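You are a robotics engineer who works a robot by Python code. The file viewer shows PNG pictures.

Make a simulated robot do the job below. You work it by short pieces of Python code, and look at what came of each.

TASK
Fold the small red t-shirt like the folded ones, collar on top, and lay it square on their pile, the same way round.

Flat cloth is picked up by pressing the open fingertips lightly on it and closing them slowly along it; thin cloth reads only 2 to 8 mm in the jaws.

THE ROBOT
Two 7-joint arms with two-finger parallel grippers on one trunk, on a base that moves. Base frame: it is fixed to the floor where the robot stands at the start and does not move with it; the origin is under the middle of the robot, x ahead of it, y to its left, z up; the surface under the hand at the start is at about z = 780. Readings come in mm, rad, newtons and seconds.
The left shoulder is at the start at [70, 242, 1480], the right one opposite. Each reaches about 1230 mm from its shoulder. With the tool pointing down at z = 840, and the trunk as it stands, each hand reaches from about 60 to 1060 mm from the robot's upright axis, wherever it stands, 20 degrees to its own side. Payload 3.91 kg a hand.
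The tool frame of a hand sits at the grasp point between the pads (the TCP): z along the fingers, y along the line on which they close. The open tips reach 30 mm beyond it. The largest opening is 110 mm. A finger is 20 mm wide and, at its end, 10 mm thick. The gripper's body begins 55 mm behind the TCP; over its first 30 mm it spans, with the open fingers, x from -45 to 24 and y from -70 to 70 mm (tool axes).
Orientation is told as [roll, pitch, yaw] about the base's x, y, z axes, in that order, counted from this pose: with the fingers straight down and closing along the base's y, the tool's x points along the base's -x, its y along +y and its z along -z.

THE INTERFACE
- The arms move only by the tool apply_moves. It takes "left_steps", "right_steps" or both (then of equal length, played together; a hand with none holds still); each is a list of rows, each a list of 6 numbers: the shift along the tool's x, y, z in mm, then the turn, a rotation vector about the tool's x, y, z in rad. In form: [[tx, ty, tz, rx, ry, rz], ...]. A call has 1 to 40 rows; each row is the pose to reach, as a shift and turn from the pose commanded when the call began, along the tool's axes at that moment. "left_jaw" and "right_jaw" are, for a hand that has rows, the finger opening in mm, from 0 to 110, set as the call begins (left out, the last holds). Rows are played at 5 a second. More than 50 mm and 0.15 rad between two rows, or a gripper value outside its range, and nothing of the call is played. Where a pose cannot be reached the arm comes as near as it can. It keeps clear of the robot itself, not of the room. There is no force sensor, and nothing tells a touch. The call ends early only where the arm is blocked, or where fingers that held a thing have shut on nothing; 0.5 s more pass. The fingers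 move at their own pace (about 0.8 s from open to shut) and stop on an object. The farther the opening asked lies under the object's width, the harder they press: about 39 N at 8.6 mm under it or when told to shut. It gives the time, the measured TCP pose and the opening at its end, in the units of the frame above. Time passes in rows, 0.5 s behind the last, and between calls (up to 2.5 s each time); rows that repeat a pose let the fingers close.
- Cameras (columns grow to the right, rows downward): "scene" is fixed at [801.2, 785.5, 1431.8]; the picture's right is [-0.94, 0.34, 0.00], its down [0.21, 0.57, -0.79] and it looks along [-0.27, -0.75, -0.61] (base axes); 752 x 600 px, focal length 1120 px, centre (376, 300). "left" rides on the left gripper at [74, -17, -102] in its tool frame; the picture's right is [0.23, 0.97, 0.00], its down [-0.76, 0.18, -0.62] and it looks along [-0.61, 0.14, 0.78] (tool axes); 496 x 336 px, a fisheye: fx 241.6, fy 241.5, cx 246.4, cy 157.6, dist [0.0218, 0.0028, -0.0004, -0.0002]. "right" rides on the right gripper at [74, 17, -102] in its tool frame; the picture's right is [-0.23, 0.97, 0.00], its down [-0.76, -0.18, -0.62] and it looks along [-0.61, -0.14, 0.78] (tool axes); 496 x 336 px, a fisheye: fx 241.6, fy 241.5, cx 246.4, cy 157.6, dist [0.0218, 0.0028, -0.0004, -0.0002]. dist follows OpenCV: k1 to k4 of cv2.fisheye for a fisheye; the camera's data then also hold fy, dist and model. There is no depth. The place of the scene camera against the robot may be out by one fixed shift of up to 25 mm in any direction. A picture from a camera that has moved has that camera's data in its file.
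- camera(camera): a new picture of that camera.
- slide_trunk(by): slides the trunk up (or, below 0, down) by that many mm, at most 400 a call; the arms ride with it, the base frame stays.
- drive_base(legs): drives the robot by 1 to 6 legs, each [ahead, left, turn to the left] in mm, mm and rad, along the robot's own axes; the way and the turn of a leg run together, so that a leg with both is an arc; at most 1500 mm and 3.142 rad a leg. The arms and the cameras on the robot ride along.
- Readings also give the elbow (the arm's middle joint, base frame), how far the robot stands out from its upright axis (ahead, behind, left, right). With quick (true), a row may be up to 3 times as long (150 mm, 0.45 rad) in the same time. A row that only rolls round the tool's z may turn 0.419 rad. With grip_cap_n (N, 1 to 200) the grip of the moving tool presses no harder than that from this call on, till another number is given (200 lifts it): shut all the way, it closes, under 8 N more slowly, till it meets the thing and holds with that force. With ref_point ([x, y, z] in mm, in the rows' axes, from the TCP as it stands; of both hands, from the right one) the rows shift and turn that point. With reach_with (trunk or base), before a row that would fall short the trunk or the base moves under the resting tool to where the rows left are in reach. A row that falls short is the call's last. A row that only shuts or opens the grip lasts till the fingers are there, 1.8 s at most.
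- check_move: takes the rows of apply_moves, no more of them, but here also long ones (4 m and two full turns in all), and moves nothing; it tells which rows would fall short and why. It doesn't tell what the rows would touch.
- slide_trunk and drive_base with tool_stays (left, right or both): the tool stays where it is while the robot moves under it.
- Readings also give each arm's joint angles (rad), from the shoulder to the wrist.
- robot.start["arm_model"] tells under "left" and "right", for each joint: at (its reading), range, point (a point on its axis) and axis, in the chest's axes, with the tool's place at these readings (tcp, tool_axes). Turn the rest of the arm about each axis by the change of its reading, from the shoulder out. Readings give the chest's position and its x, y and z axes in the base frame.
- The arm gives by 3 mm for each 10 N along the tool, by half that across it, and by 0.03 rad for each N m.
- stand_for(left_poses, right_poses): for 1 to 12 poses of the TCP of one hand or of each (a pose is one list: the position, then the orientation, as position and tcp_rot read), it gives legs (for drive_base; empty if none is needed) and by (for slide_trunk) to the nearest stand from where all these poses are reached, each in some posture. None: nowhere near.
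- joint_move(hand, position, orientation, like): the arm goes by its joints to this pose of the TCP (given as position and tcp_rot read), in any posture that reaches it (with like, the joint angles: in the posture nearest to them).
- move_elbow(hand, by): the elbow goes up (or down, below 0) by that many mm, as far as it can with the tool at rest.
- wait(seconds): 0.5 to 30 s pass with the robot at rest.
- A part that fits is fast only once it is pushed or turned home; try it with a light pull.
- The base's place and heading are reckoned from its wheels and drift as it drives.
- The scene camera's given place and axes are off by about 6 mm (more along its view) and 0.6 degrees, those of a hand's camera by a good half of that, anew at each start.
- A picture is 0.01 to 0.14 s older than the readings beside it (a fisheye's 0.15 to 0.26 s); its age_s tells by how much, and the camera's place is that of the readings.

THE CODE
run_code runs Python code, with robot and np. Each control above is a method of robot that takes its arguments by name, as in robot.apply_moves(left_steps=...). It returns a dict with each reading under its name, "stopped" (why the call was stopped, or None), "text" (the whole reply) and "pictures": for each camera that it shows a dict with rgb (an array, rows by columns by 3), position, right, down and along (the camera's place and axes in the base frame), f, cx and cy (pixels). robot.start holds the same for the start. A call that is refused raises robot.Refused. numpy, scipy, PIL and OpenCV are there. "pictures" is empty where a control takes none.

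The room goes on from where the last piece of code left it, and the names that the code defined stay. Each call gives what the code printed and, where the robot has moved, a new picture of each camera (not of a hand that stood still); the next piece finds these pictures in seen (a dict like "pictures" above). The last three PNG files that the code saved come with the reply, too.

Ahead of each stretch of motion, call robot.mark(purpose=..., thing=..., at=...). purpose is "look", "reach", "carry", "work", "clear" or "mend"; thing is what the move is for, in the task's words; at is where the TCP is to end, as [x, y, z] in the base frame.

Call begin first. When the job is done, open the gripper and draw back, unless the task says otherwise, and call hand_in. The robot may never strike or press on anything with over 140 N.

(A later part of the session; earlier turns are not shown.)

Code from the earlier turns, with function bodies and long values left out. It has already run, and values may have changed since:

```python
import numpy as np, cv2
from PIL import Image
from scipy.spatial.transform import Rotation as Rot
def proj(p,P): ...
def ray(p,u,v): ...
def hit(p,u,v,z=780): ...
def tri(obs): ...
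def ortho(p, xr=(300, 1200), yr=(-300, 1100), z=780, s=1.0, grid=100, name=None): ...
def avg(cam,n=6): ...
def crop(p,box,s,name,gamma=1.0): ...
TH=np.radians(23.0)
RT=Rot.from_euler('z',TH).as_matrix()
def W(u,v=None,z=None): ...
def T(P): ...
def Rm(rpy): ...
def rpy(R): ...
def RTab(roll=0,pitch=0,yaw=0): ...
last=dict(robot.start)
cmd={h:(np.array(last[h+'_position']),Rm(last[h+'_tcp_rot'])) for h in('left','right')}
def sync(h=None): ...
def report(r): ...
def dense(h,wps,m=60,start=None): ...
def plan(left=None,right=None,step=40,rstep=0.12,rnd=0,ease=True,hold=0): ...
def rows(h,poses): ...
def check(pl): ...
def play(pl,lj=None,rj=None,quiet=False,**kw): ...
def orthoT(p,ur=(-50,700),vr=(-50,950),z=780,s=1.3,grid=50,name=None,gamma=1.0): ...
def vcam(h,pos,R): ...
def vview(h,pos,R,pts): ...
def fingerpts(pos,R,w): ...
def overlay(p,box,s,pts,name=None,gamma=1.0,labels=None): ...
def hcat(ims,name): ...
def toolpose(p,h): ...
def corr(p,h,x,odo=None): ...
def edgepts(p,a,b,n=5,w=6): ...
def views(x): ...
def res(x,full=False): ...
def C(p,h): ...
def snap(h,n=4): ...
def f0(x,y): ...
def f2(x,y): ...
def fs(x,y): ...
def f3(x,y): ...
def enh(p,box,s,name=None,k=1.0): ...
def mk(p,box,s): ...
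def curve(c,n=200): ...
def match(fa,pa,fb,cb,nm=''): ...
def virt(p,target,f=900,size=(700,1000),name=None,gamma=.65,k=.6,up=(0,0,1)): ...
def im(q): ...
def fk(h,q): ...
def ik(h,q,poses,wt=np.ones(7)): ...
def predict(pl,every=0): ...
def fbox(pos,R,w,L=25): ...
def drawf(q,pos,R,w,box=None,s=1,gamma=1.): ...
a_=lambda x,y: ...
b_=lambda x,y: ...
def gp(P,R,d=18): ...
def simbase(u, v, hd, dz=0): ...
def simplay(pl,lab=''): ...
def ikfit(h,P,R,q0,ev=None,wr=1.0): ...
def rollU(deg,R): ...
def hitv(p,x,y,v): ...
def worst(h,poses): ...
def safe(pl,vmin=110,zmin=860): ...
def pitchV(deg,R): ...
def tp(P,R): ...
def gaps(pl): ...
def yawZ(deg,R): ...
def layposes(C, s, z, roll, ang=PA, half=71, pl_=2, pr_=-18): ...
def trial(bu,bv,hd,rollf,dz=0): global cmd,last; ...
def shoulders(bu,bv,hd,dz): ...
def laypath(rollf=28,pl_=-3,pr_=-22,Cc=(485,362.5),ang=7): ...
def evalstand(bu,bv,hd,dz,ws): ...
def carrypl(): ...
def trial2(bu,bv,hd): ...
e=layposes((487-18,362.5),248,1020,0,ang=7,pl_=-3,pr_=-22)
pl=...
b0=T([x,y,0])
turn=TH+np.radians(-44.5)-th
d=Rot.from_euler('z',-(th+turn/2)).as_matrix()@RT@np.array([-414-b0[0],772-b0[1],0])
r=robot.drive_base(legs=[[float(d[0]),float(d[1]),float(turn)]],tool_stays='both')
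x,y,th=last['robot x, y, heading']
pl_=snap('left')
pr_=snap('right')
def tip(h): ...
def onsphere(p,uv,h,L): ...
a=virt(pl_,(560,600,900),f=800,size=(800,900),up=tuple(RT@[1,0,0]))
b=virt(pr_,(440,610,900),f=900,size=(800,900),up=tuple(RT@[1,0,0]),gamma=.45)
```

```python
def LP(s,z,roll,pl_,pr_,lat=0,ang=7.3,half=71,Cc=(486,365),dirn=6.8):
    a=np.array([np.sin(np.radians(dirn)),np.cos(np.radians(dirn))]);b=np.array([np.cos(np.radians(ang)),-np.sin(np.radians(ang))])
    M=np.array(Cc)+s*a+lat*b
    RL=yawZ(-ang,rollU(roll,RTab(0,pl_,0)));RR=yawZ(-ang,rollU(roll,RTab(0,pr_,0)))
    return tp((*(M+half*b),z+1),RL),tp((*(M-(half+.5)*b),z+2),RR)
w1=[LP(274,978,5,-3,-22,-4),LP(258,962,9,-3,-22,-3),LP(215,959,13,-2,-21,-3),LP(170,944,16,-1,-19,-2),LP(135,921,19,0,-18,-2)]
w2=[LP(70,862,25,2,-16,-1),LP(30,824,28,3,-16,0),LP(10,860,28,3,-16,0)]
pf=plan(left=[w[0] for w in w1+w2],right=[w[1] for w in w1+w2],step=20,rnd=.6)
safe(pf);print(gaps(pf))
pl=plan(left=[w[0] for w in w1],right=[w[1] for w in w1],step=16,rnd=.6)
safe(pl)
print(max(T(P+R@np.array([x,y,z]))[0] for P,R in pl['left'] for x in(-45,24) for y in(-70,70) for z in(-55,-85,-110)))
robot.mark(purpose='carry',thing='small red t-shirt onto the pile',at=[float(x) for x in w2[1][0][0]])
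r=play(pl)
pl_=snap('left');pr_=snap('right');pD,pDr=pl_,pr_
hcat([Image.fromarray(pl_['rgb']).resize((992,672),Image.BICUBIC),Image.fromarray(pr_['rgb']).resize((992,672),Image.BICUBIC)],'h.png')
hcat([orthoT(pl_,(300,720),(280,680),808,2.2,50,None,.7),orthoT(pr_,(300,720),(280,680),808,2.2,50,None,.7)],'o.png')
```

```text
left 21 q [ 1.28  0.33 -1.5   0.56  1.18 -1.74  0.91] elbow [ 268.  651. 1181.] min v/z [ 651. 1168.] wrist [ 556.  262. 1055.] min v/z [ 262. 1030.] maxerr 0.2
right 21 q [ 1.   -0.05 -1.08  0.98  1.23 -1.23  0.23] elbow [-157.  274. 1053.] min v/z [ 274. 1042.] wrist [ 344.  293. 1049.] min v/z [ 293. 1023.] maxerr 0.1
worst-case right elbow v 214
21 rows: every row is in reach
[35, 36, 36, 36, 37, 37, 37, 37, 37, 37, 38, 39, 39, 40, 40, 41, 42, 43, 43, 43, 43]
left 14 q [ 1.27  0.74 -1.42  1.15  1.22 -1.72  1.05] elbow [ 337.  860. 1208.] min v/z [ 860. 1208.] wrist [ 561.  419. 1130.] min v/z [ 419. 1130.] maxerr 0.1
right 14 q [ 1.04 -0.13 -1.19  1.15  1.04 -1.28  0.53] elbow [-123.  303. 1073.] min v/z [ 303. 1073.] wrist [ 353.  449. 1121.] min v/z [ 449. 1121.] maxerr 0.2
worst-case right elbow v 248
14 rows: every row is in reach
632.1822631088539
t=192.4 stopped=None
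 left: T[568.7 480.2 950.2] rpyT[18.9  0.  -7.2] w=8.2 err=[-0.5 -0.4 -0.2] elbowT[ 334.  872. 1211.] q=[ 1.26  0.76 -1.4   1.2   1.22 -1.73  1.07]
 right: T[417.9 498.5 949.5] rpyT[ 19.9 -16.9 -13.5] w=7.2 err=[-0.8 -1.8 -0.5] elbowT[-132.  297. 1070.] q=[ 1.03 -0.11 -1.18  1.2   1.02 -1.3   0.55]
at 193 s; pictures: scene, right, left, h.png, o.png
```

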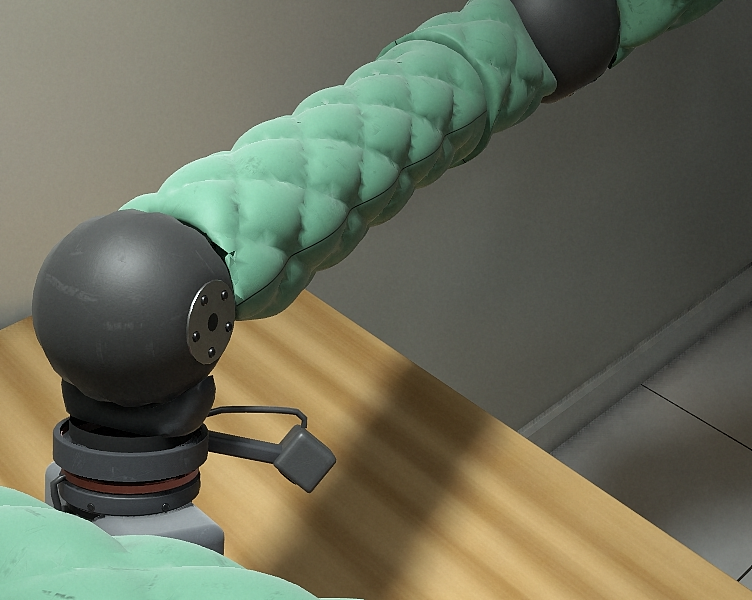

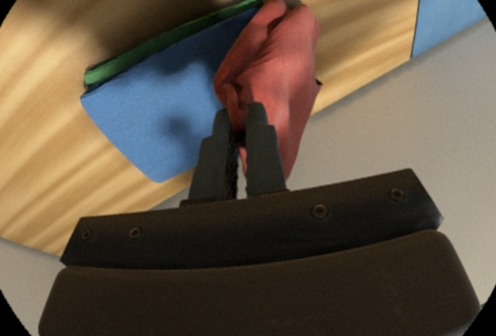

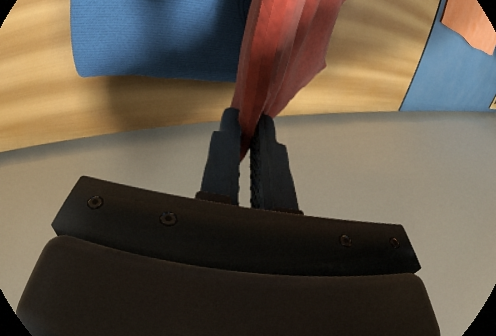

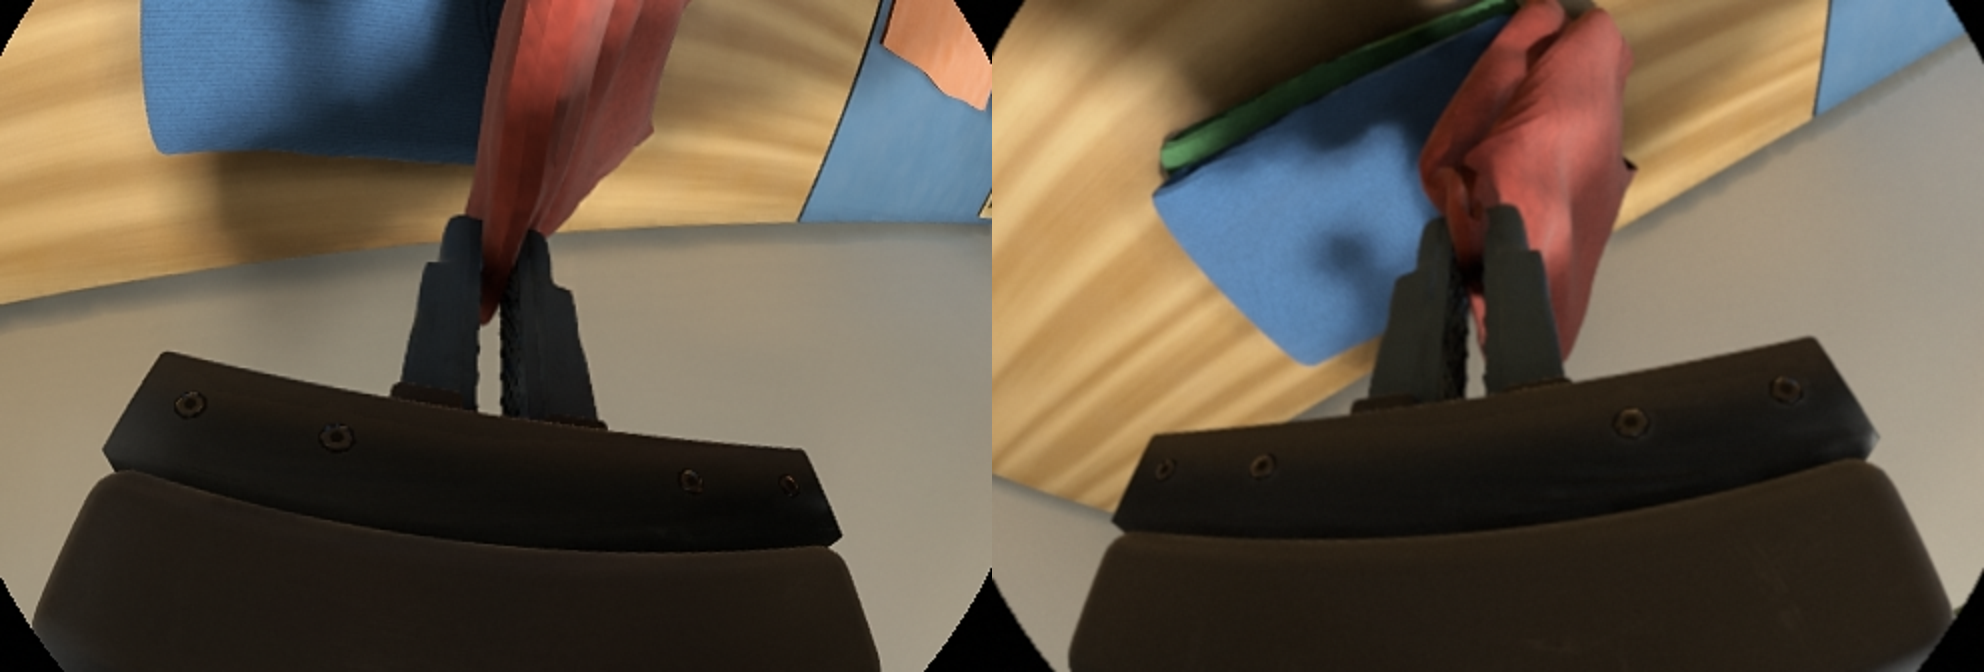

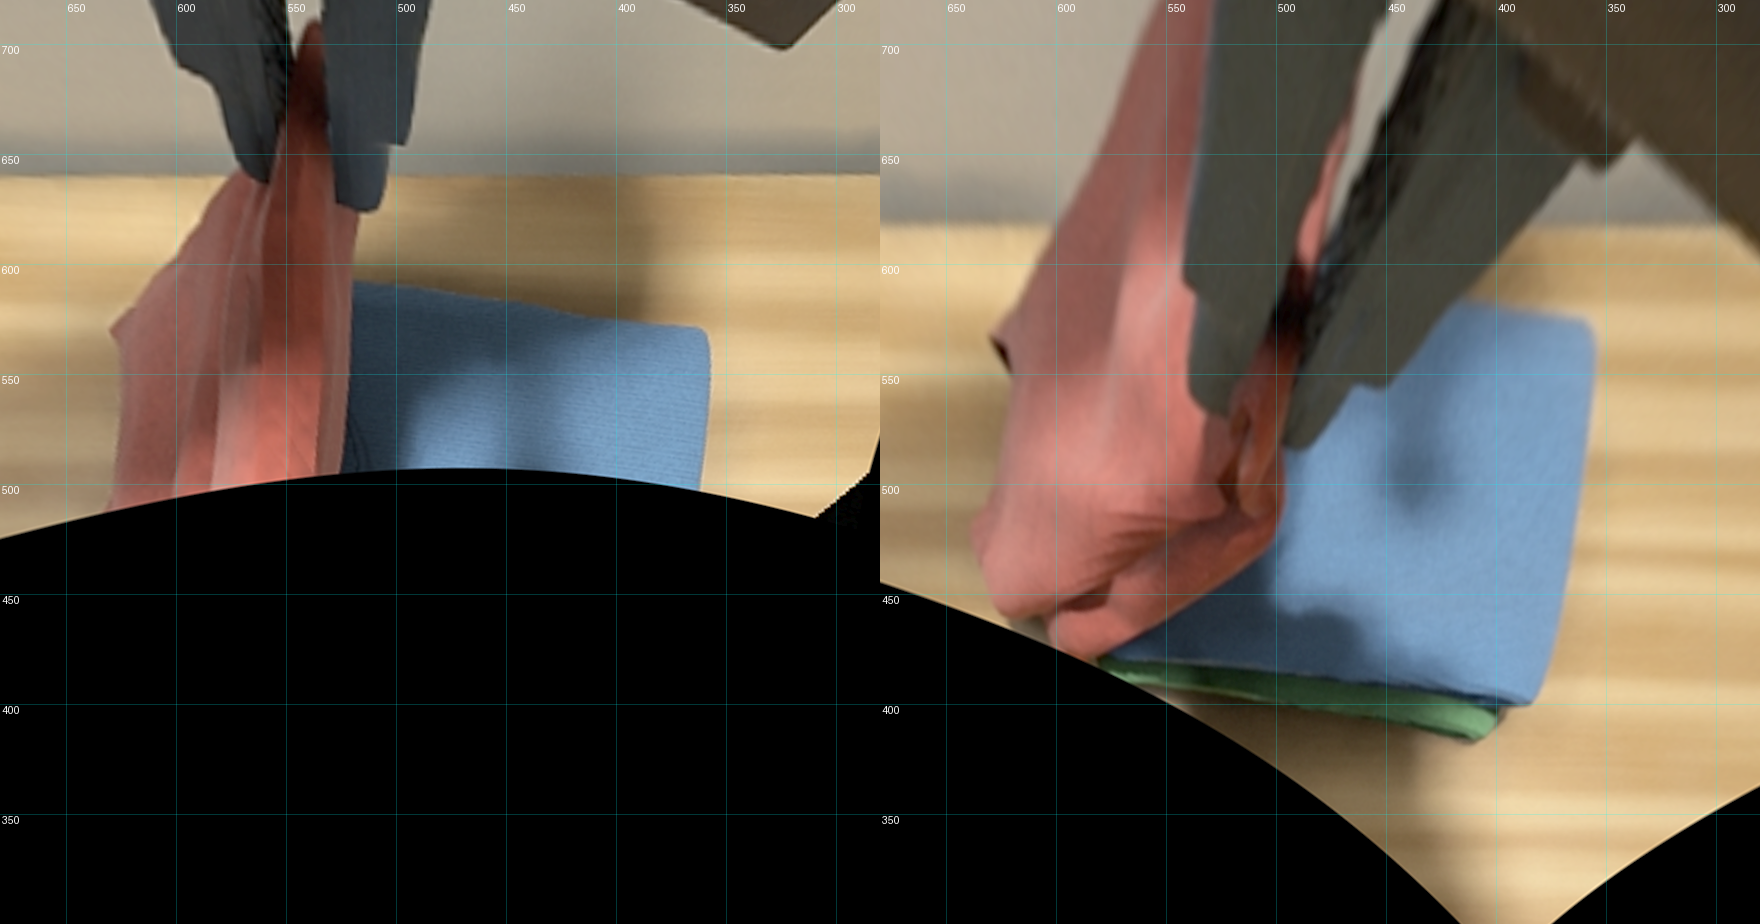

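```python
w2=[LP(100,892,22,1,-17,-2),LP(62,853,26,2,-16,-2),LP(33,827,30,3,-16,-1)]
pl=plan(left=[w[0] for w in w2],right=[w[1] for w in w2],step=16,rnd=.6)
safe(pl);print(gaps(pl))
for h in pl:
    P,R=pl[h][-1];print(h,'body min z',min((P+R@np.array([x,y,-55]))[2] for x in(-45,24) for y in(-70,70)),'cam z',(P+R@np.array([92,0,-84]))[2])
robot.mark(purpose='carry',thing='small red t-shirt onto the pile',at=[float(x) for x in w2[-1][0][0]])
r=play(pl)
pl_=snap('left');pr_=snap('right');pE,pEr=pl_,pr_
hcat([Image.fromarray(pl_['rgb']).resize((992,672),Image.BICUBIC),Image.fromarray(pr_['rgb']).resize((992,672),Image.BICUBIC)],'h.png')
hcat([orthoT(pl_,(300,720),(280,680),815,2.2,50,None,.7),orthoT(pr_,(300,720),(280,680),815,2.2,50,None,.7)],'o.png')
```

```text
left 11 q [ 1.24  0.35 -1.5   0.57  1.15 -1.73  0.9 ] elbow [ 267.  660. 1163.] min v/z [ 660. 1163.] wrist [ 557.  278. 1018.] min v/z [ 278. 1018.] maxerr 0.0
right 11 q [ 0.96 -0.08 -1.07  0.94  1.23 -1.2   0.2 ] elbow [-155.  292. 1035.] min v/z [ 292. 1035.] wrist [ 344.  310. 1012.] min v/z [ 310. 1012.] maxerr 0.2
worst-case right elbow v 228
11 rows: every row is in reach
[38, 39, 39, 39, 40, 40, 40, 41, 42, 43, 43]
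left body min z 864.4716843719829 cam z 930.7614268742932
right body min z 859.0315342543641 cam z 901.9411598958961
t=195.7 stopped=None
 left: T[558.5 374.2 857.2] rpyT[30.6  2.5 -5.7] w=8.5 err=[-0.5  0.4  3.3] elbowT[ 273.  679. 1169.] q=[ 1.25  0.38 -1.5   0.65  1.14 -1.76  0.95]
 right: T[407.8 394.  857.2] rpyT[ 31.3 -13.8 -15.3] w=7.7 err=[-0.2  0.3  3.2] elbowT[-165.  287. 1034.] q=[ 0.96 -0.06 -1.08  0.99  1.23 -1.21  0.22]
at 196 s; pictures: scene, right, left, h.png, o.png
```

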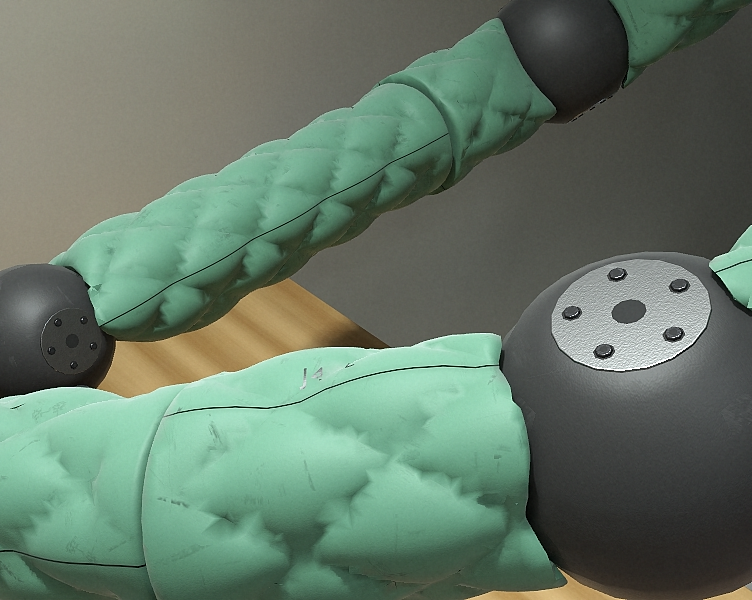

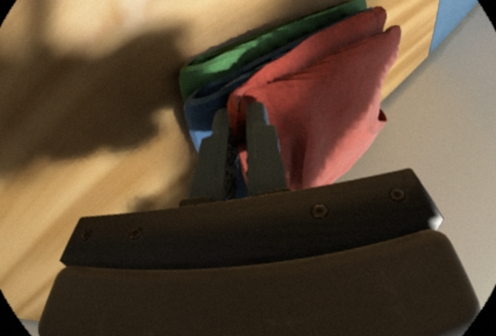

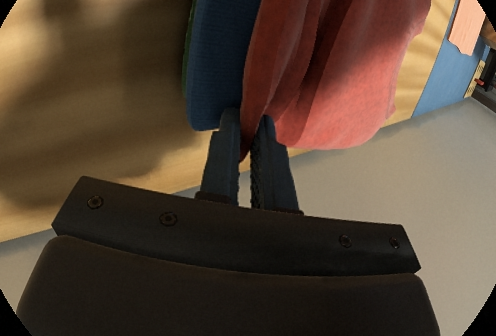

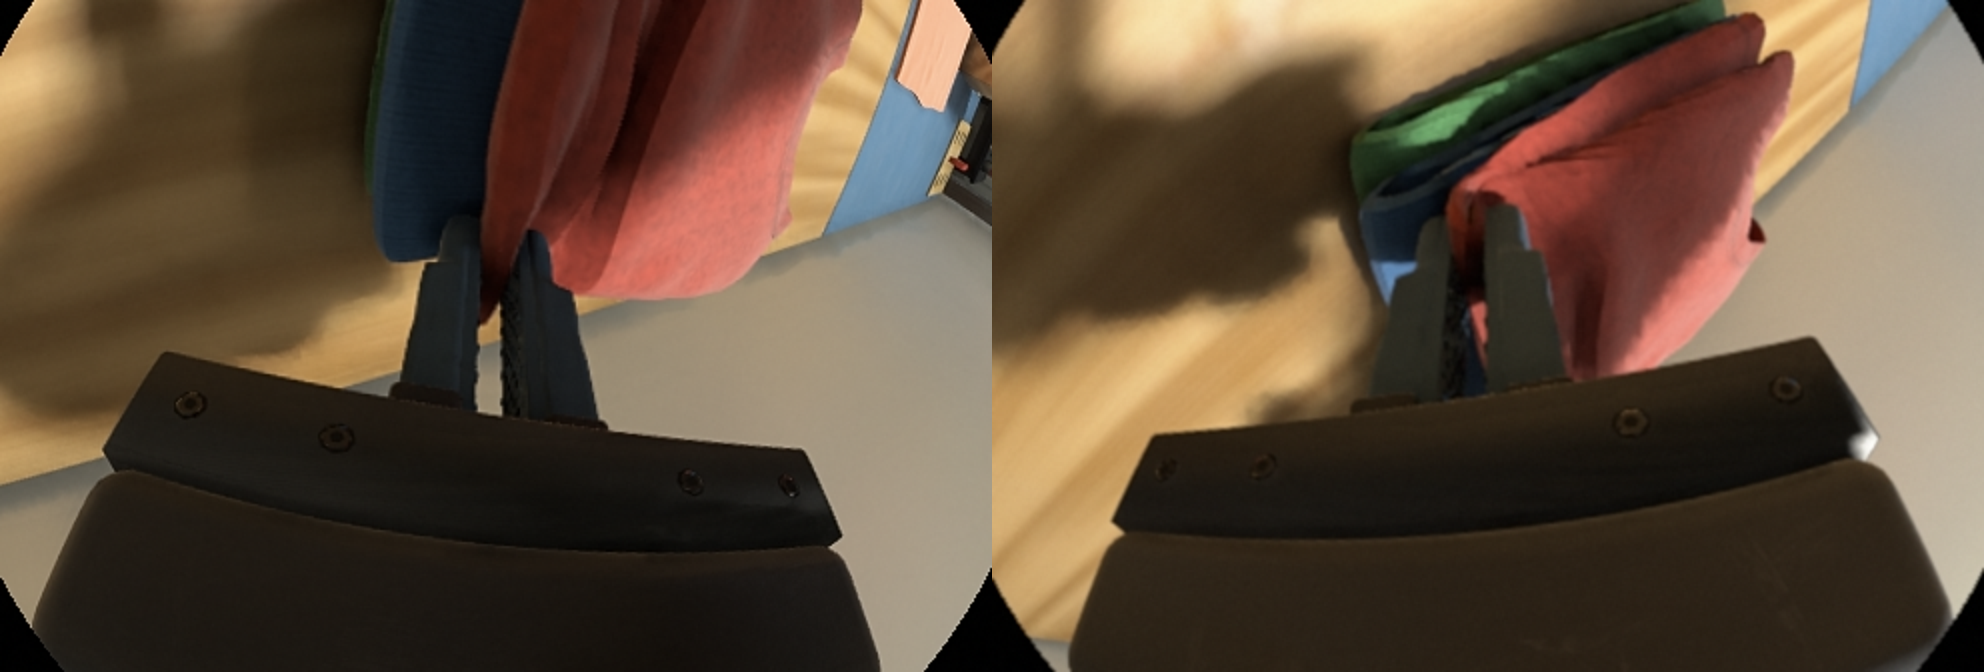

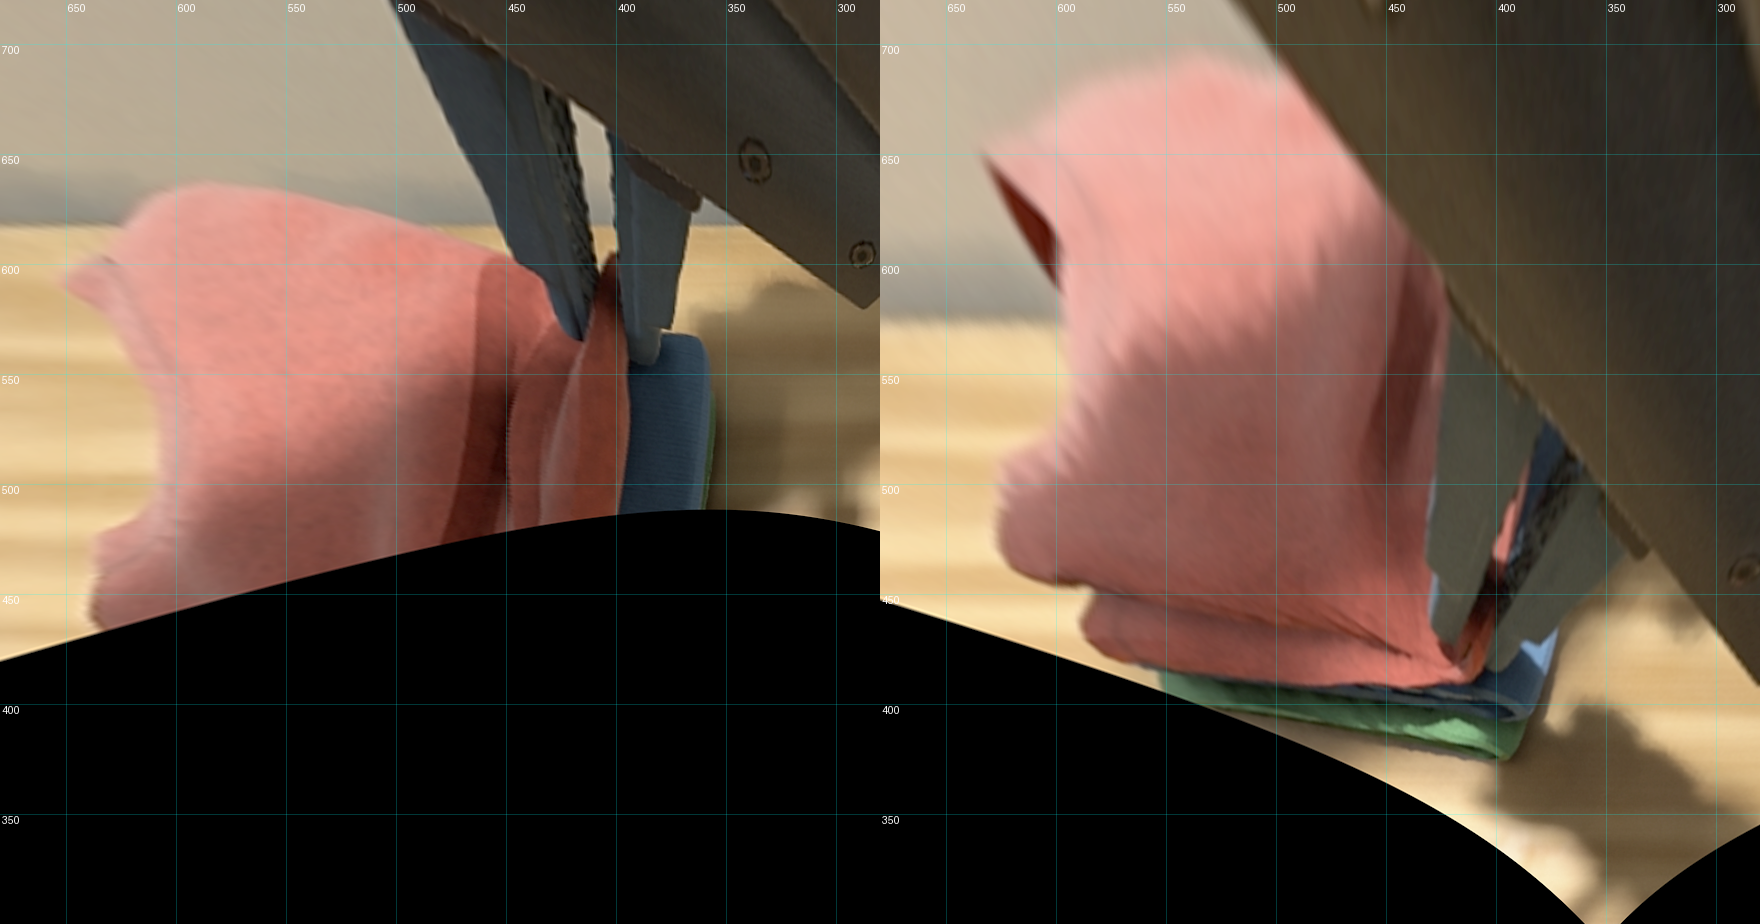

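```python
print(last['chest position'],tip('left'),tip('right'),T(pl_['position']),T(pr_['position']))
def triO(obs):
    o=[]
    for p,u,v,z in obs:
        x=proj(p,W(u,v,z));o.append((p,float(x[0]),float(x[1])))
    X,e=tri(o);return np.round(T(X),1),np.round(e,1)
print('far neck',triO([(pl_,592,651,815),(pr_,652,634,815)]))
print('near neck',triO([(pl_,475,637,815),(pr_,510,626,815)]))
print('near shoulder',triO([(pl_,440,638,815),(pr_,466,624,815)]))
print('far neck before',triO([(pD,569,630,808),(pDr,567,630,808)]))
hcat([orthoT(pl_,(340,680),(320,660),832,2.6,50,None,.6),orthoT(pr_,(340,680),(320,660),832,2.6,50,None,.6)],'o.png')
a=virt(pl_,(540,470,820),f=650,size=(1000,800),gamma=.55)
b=virt(pr_,(430,480,815),f=750,size=(1000,800),gamma=.5)
hcat([Image.fromarray(a['rgb']),Image.fromarray(b['rgb'])],'z.png')
```

```text
[-40.8, 369.7, 1329.6] [558.904 389.525 831.402] [417.78  407.403 832.303] [481.837 317.985 935.539] [311.856 383.737 930.281]
far neck (array([565.3, 570.2, 844.3]), array([0.1, 0.1]))
near neck (array([476.1, 584.6, 834.7]), array([0., 0.]))
near shoulder (array([445.8, 592.6, 831.1]), array([0.9, 0.9]))
far neck before (array([569.7, 631.5, 805.9]), array([0.2, 0.2]))
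at 196 s; pictures: o.png, z.png
```

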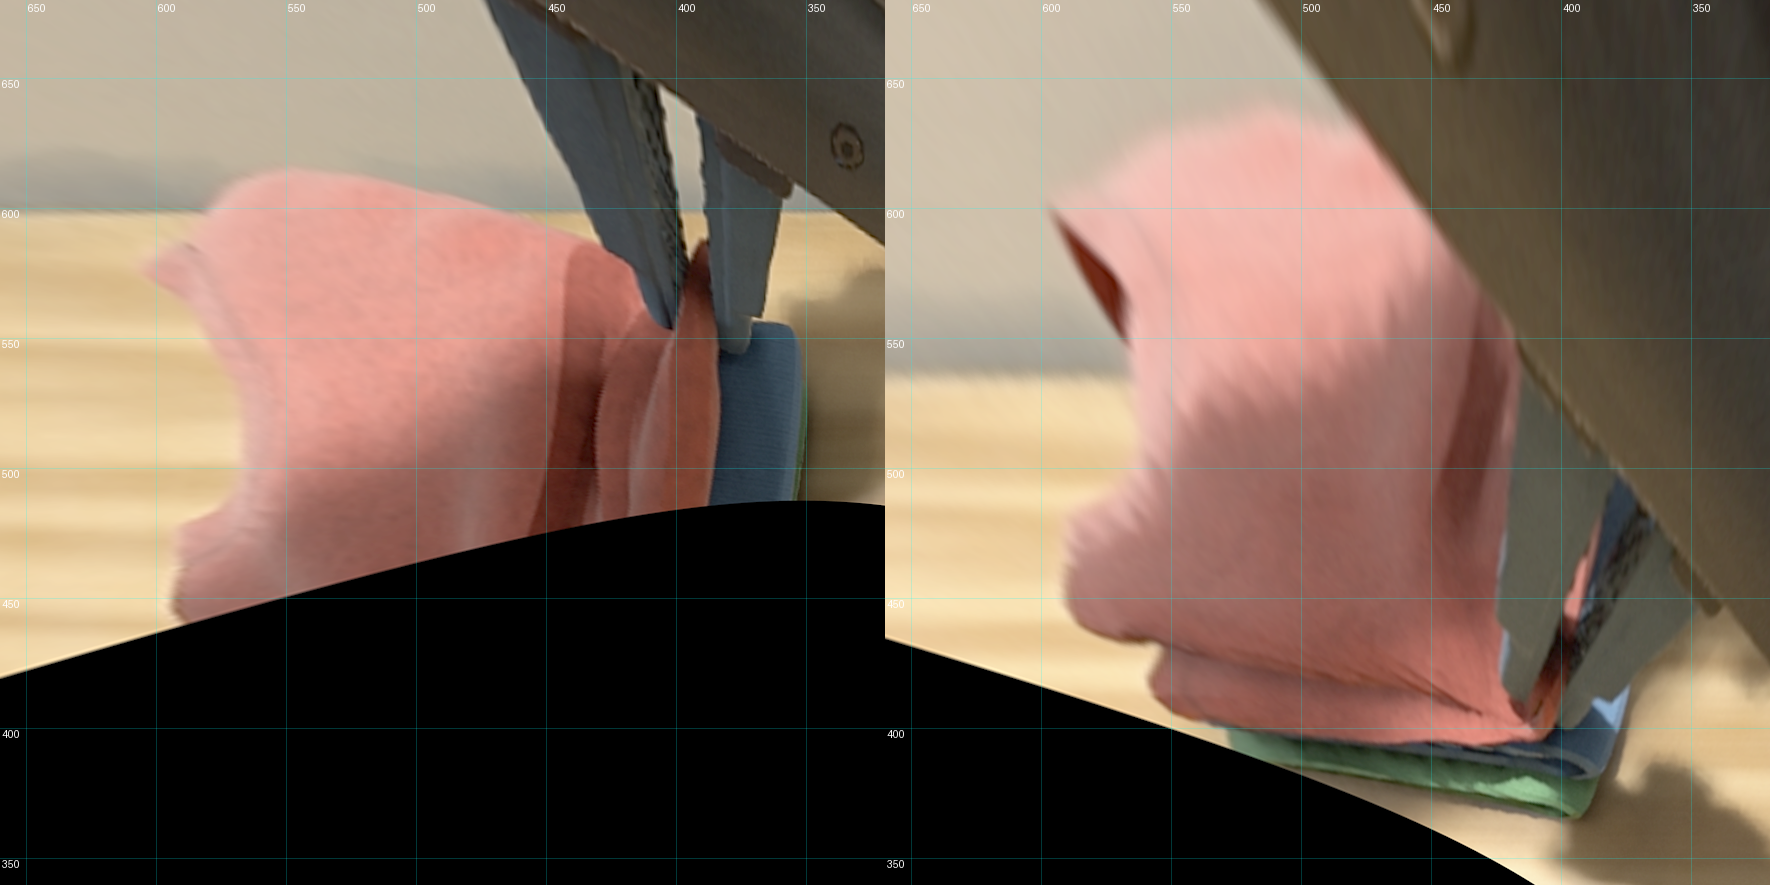

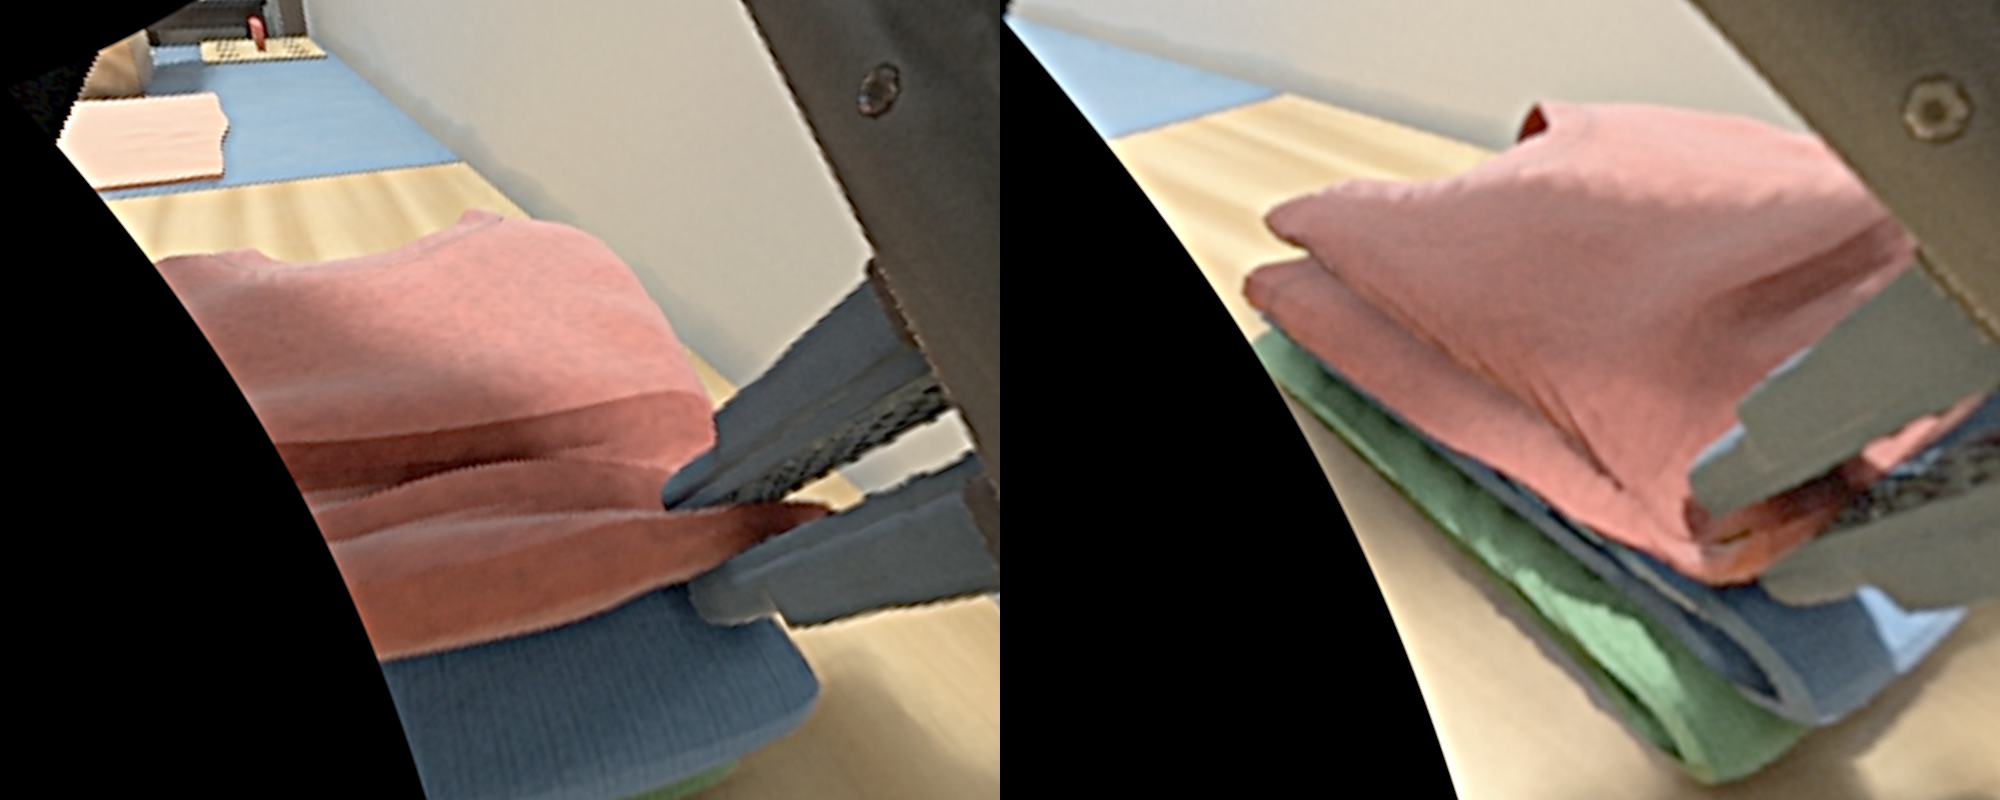

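```python
w3=[LP(24,832,29,3,-16,-1),LP(6,846,26,3,-16,-1),LP(2,885,16,3,-16,-1),LP(60,985,2,6,-10,-12)]
w3[-1]=(tp((535,455,1000),yawZ(-6,rollU(2,RTab(0,12,0)))),tp((350,440,985),yawZ(-6,rollU(4,RTab(0,-6,0)))))
pl=plan(left=[w[0] for w in w3[:3]],right=[w[1] for w in w3[:3]],step=11,rnd=.5)
c0=dict(cmd)
for h in pl: cmd[h]=pl[h][-1]
p2=plan(left=[w3[3][0]],right=[w3[3][1]],step=30,ease=False)
cmd.update(c0)
pl={h:[cmd[h]]*3+pl[h][:-1]+p2[h] for h in pl}
safe(pl);print(gaps(pl));print([np.round(T(P+30*R[:,2])).tolist() for P,R in pl['left']])
```

```text
left 16 q [ 1.24  0.78 -1.21  1.19  1.47 -1.74  1.05] elbow [ 335.  879. 1211.] min v/z [ 651. 1163.] wrist [ 580.  443. 1215.] min v/z [ 267. 1018.] maxerr 0.1
right 16 q [ 1.17 -0.04 -1.25  1.29  1.08 -1.63  0.56] elbow [-134.  243. 1126.] min v/z [ 243. 1036.] wrist [ 326.  427. 1203.] min v/z [ 298. 1012.] maxerr 0.2
worst-case right elbow v 203
16 rows: every row is in reach
[43, 43, 43, 43, 43, 43, 43, 43, 43, 43, 51, 59, 65, 71, 78, 86]
[[559.0, 389.0, 828.0], [559.0, 389.0, 828.0], [559.0, 389.0, 828.0], [559.0, 384.0, 831.0], [558.0, 376.0, 836.0], [557.0, 367.0, 843.0], [556.0, 362.0, 852.0], [556.0, 361.0, 861.0], [556.0, 360.0, 871.0], [556.0, 359.0, 881.0], [552.0, 374.0, 905.0], [549.0, 390.0, 924.0], [545.0, 407.0, 943.0], [542.0, 423.0, 962.0], [538.0, 439.0, 981.0], [535.0, 455.0, 1000.0]]
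at 196 s; pictures: scene
```

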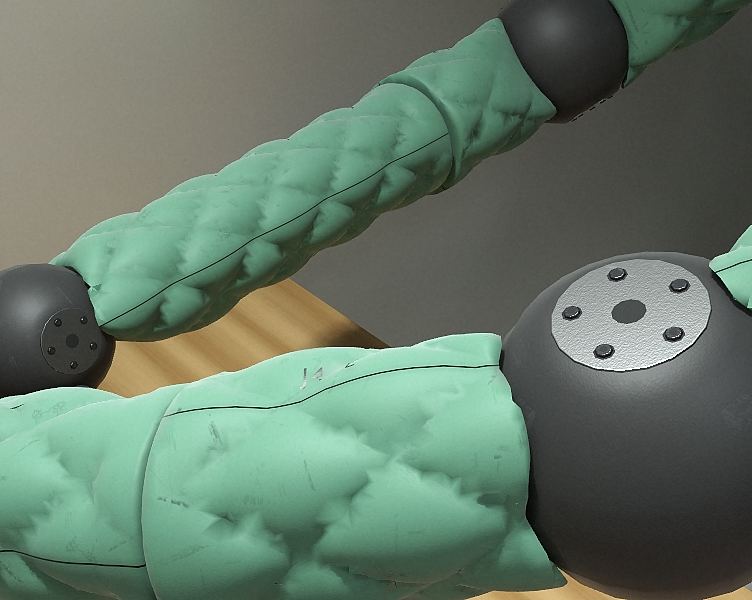

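```python
pl=plan(left=[w[0] for w in w3[:3]],right=[w[1] for w in w3[:3]],step=11,rnd=.5)
pl={h:[cmd[h]]*3+pl[h] for h in pl}
safe(pl)
robot.mark(purpose='clear',thing='small red t-shirt',at=[float(x) for x in pl['left'][-1][0]])
r=play(pl,lj=33,rj=33)
pl_=snap('left');pr_=snap('right');pF,pFr=pl_,pr_
hcat([Image.fromarray(pl_['rgb']).resize((992,672),Image.BICUBIC),Image.fromarray(pr_['rgb']).resize((992,672),Image.BICUBIC)],'h.png')
hcat([orthoT(pl_,(340,680),(320,660),830,2.6,50,None,.6),orthoT(pr_,(340,680),(320,660),830,2.6,50,None,.6)],'o.png')
```

```text
left 11 q [ 1.27  0.46 -1.39  0.78  1.23 -1.67  0.96] elbow [ 296.  713. 1186.] min v/z [ 651. 1163.] wrist [ 559.  297. 1097.] min v/z [ 267. 1018.] maxerr 0.1
right 11 q [ 1.06 -0.05 -1.17  1.05  1.09 -1.29  0.34] elbow [-149.  260. 1077.] min v/z [ 260. 1036.] wrist [ 347.  326. 1090.] min v/z [ 298. 1012.] maxerr 0.2
worst-case right elbow v 211
11 rows: every row is in reach
t=199.2 stopped=None
 left: T[556.1 348.5 914.9] rpyT[16.3  3.  -6.5] w=32.6 err=[-0.1 -1.2  0.1] elbowT[ 302.  730. 1193.] q=[ 1.28  0.49 -1.4   0.85  1.24 -1.68  1.01]
 right: T[404.2 367.4 914.7] rpyT[ 16.9 -15.6 -11.9] w=32.8 err=[-0.9 -2.  -0. ] elbowT[-161.  251. 1077.] q=[ 1.06 -0.02 -1.17  1.11  1.09 -1.29  0.37]
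at 199 s; pictures: scene, right, left, h.png, o.png
```

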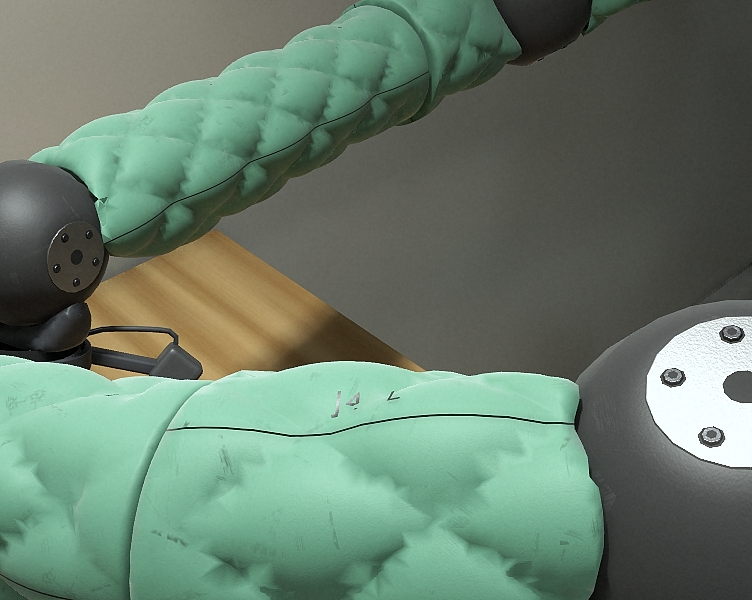

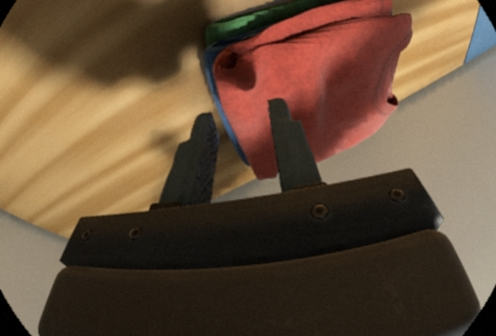

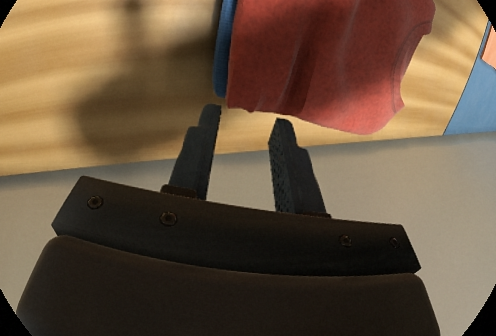

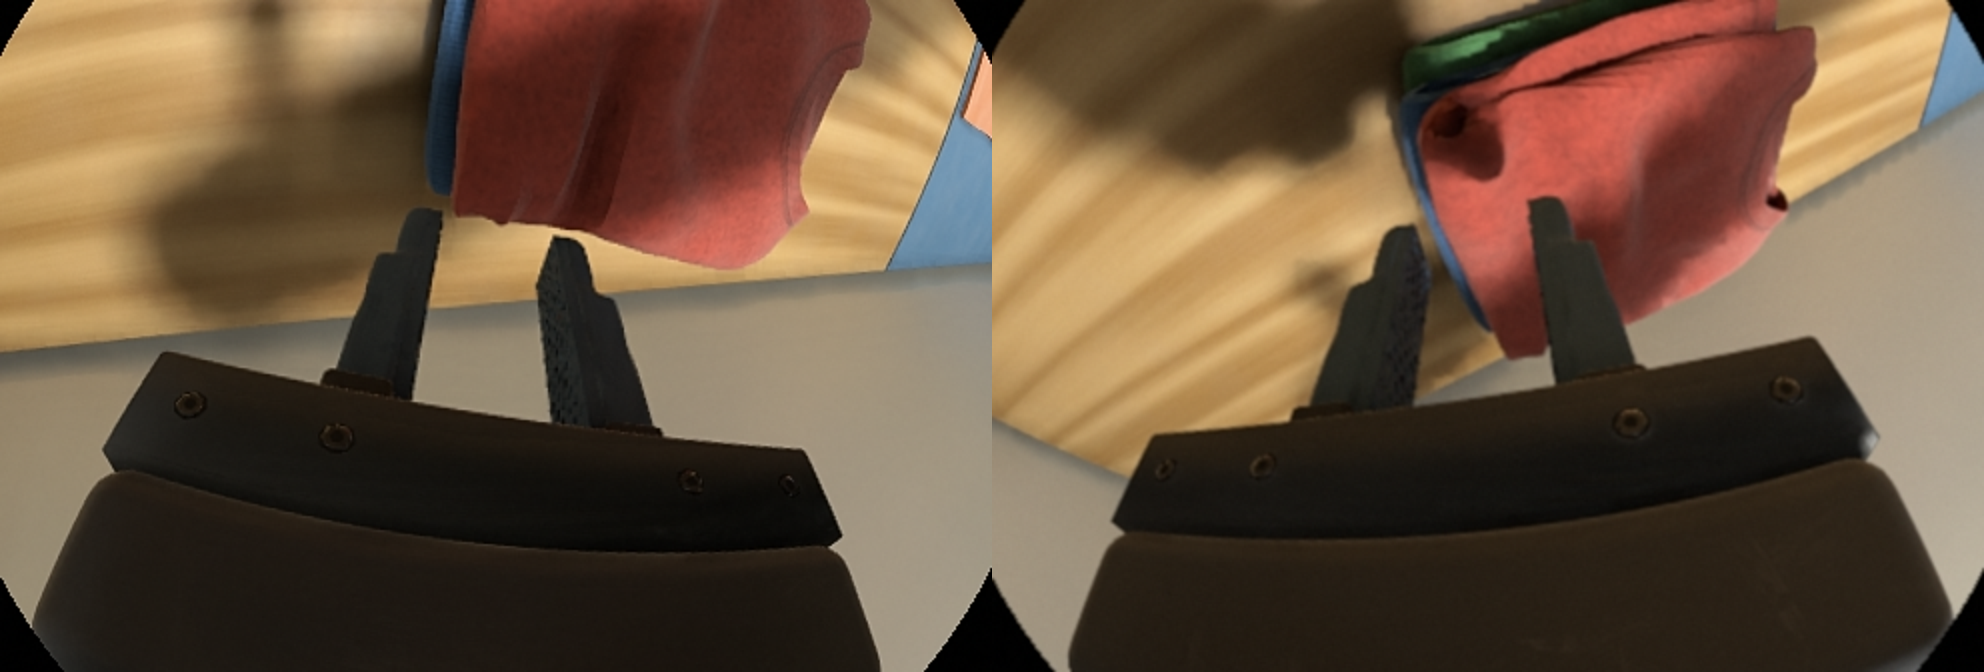

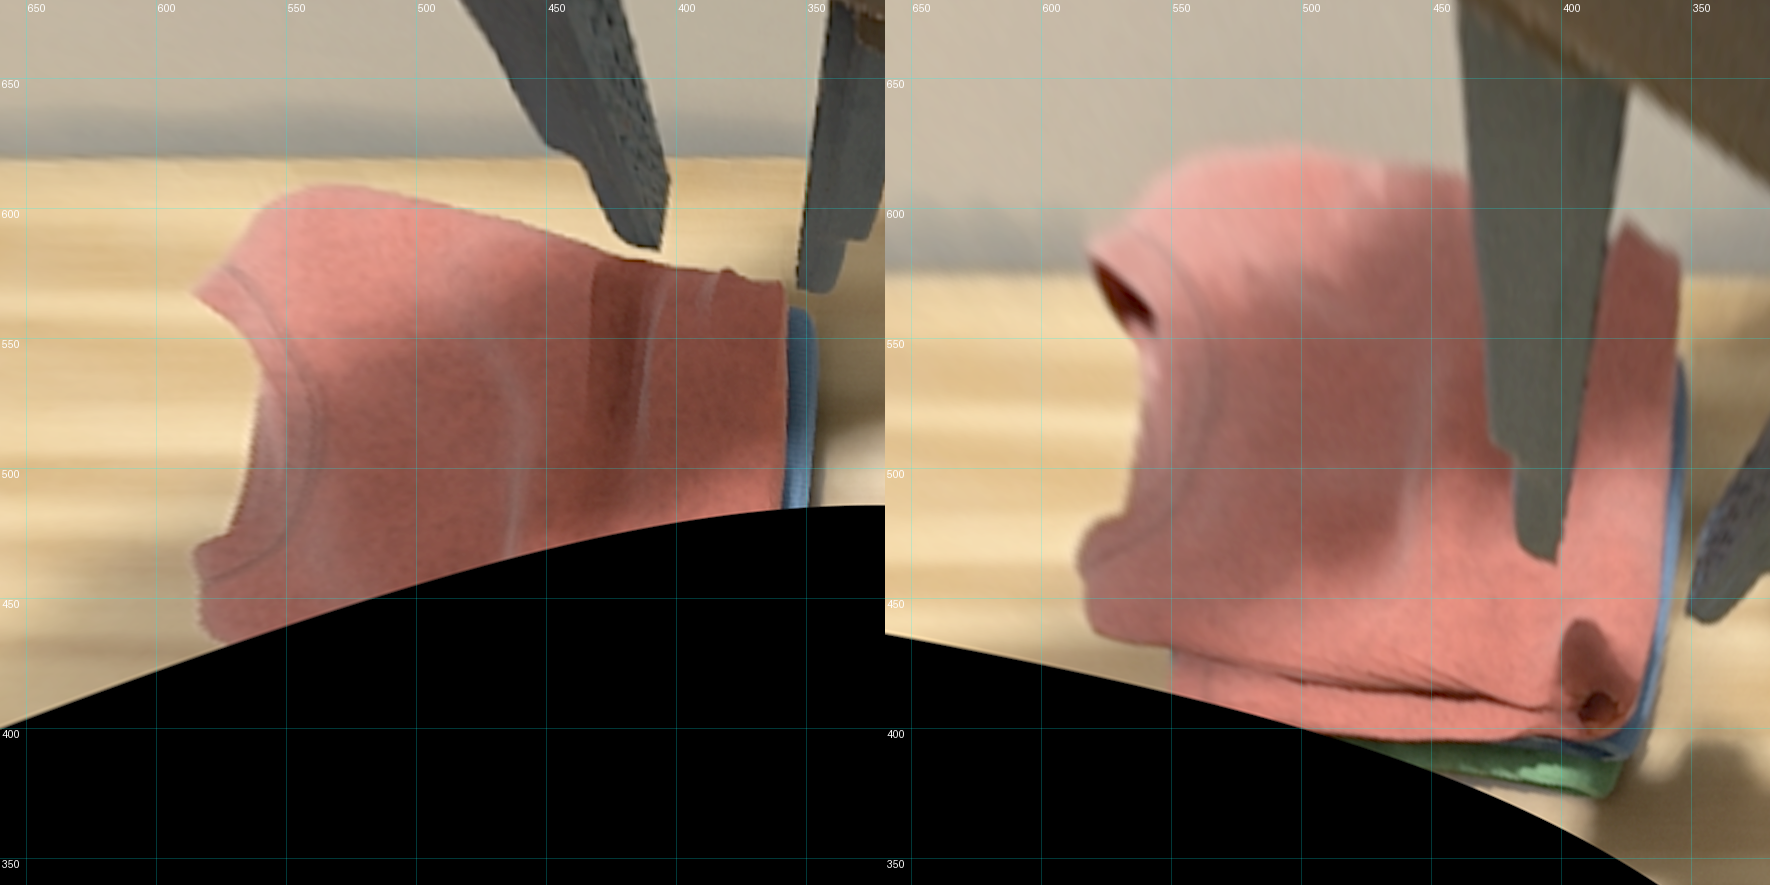

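```python
pl=plan(left=[tp((548,440,935),yawZ(-5,rollU(5,RTab(0,5,0)))),tp((530,590,930),yawZ(-2,rollU(-15,RTab(0,9,0)))),tp((520,700,860),rollU(-35,RTab(0,12,0)))],
        right=[tp((385,400,935),yawZ(-6,rollU(9,RTab(0,-13,0)))),tp((372,445,975),yawZ(-5,rollU(3,RTab(0,-6,0)))),tp((375,460,985),yawZ(-5,rollU(0,RTab(0,0,0))))],step=35,rnd=.7)
safe(pl);print(gaps(pl))
robot.mark(purpose='look',thing='small red t-shirt on the pile (collar end)',at=[float(x) for x in pl['left'][-1][0]])
r=play(pl,rj=105)
pl_=snap('left');pr_=snap('right');pG,pGr=pl_,pr_
a=virt(pl_,(515,560,815),f=1000,size=(1200,800),gamma=.55,name='z.png')
hcat([orthoT(pl_,(340,680),(320,660),830,2.6,50,None,.6),orthoT(pr_,(340,680),(320,660),825,2.6,50,None,.6)],'o.png')
print(T(pl_['position']),T(pr_['position']))
```

```text
left 13 q [ 0.69  1.31 -1.03  1.49  2.04 -0.96  0.55] elbow [ 256. 1177. 1209.] min v/z [ 742. 1189.] wrist [ 566.  823. 1036.] min v/z [ 317. 1036.] maxerr 0.1
right 13 q [ 1.22 -0.15 -1.29  1.14  1.1  -1.71  0.52] elbow [ -90.  283. 1153.] min v/z [ 241. 1080.] wrist [ 375.  460. 1205.] min v/z [ 334. 1100.] maxerr 0.1
worst-case right elbow v 198
13 rows: every row is in reach
[46, 48, 53, 50, 47, 49, 65, 88, 117, 146, 170, 198, 212]
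t=202.9 stopped=None
 left: T[525.3 714.9 883.4] rpyT[-35.5   9.9  -6.8] w=32.6 err=[-1.  -1.9 -0.6] elbowT[ 253. 1187. 1215.] q=[ 0.69  1.32 -1.03  1.53  2.02 -0.95  0.58]
 right: T[ 374.1  458.7 1014.9] rpyT[-0.1  0.  -5.3] w=104.9 err=[-0.9 -1.3 -0.1] elbowT[-101.  276. 1154.] q=[ 1.21 -0.13 -1.28  1.18  1.1  -1.72  0.54]
[473.053 764.84  984.622] [ 306.403  483.647 1112.361]
at 203 s; pictures: scene, right, left, z.png, o.png
```

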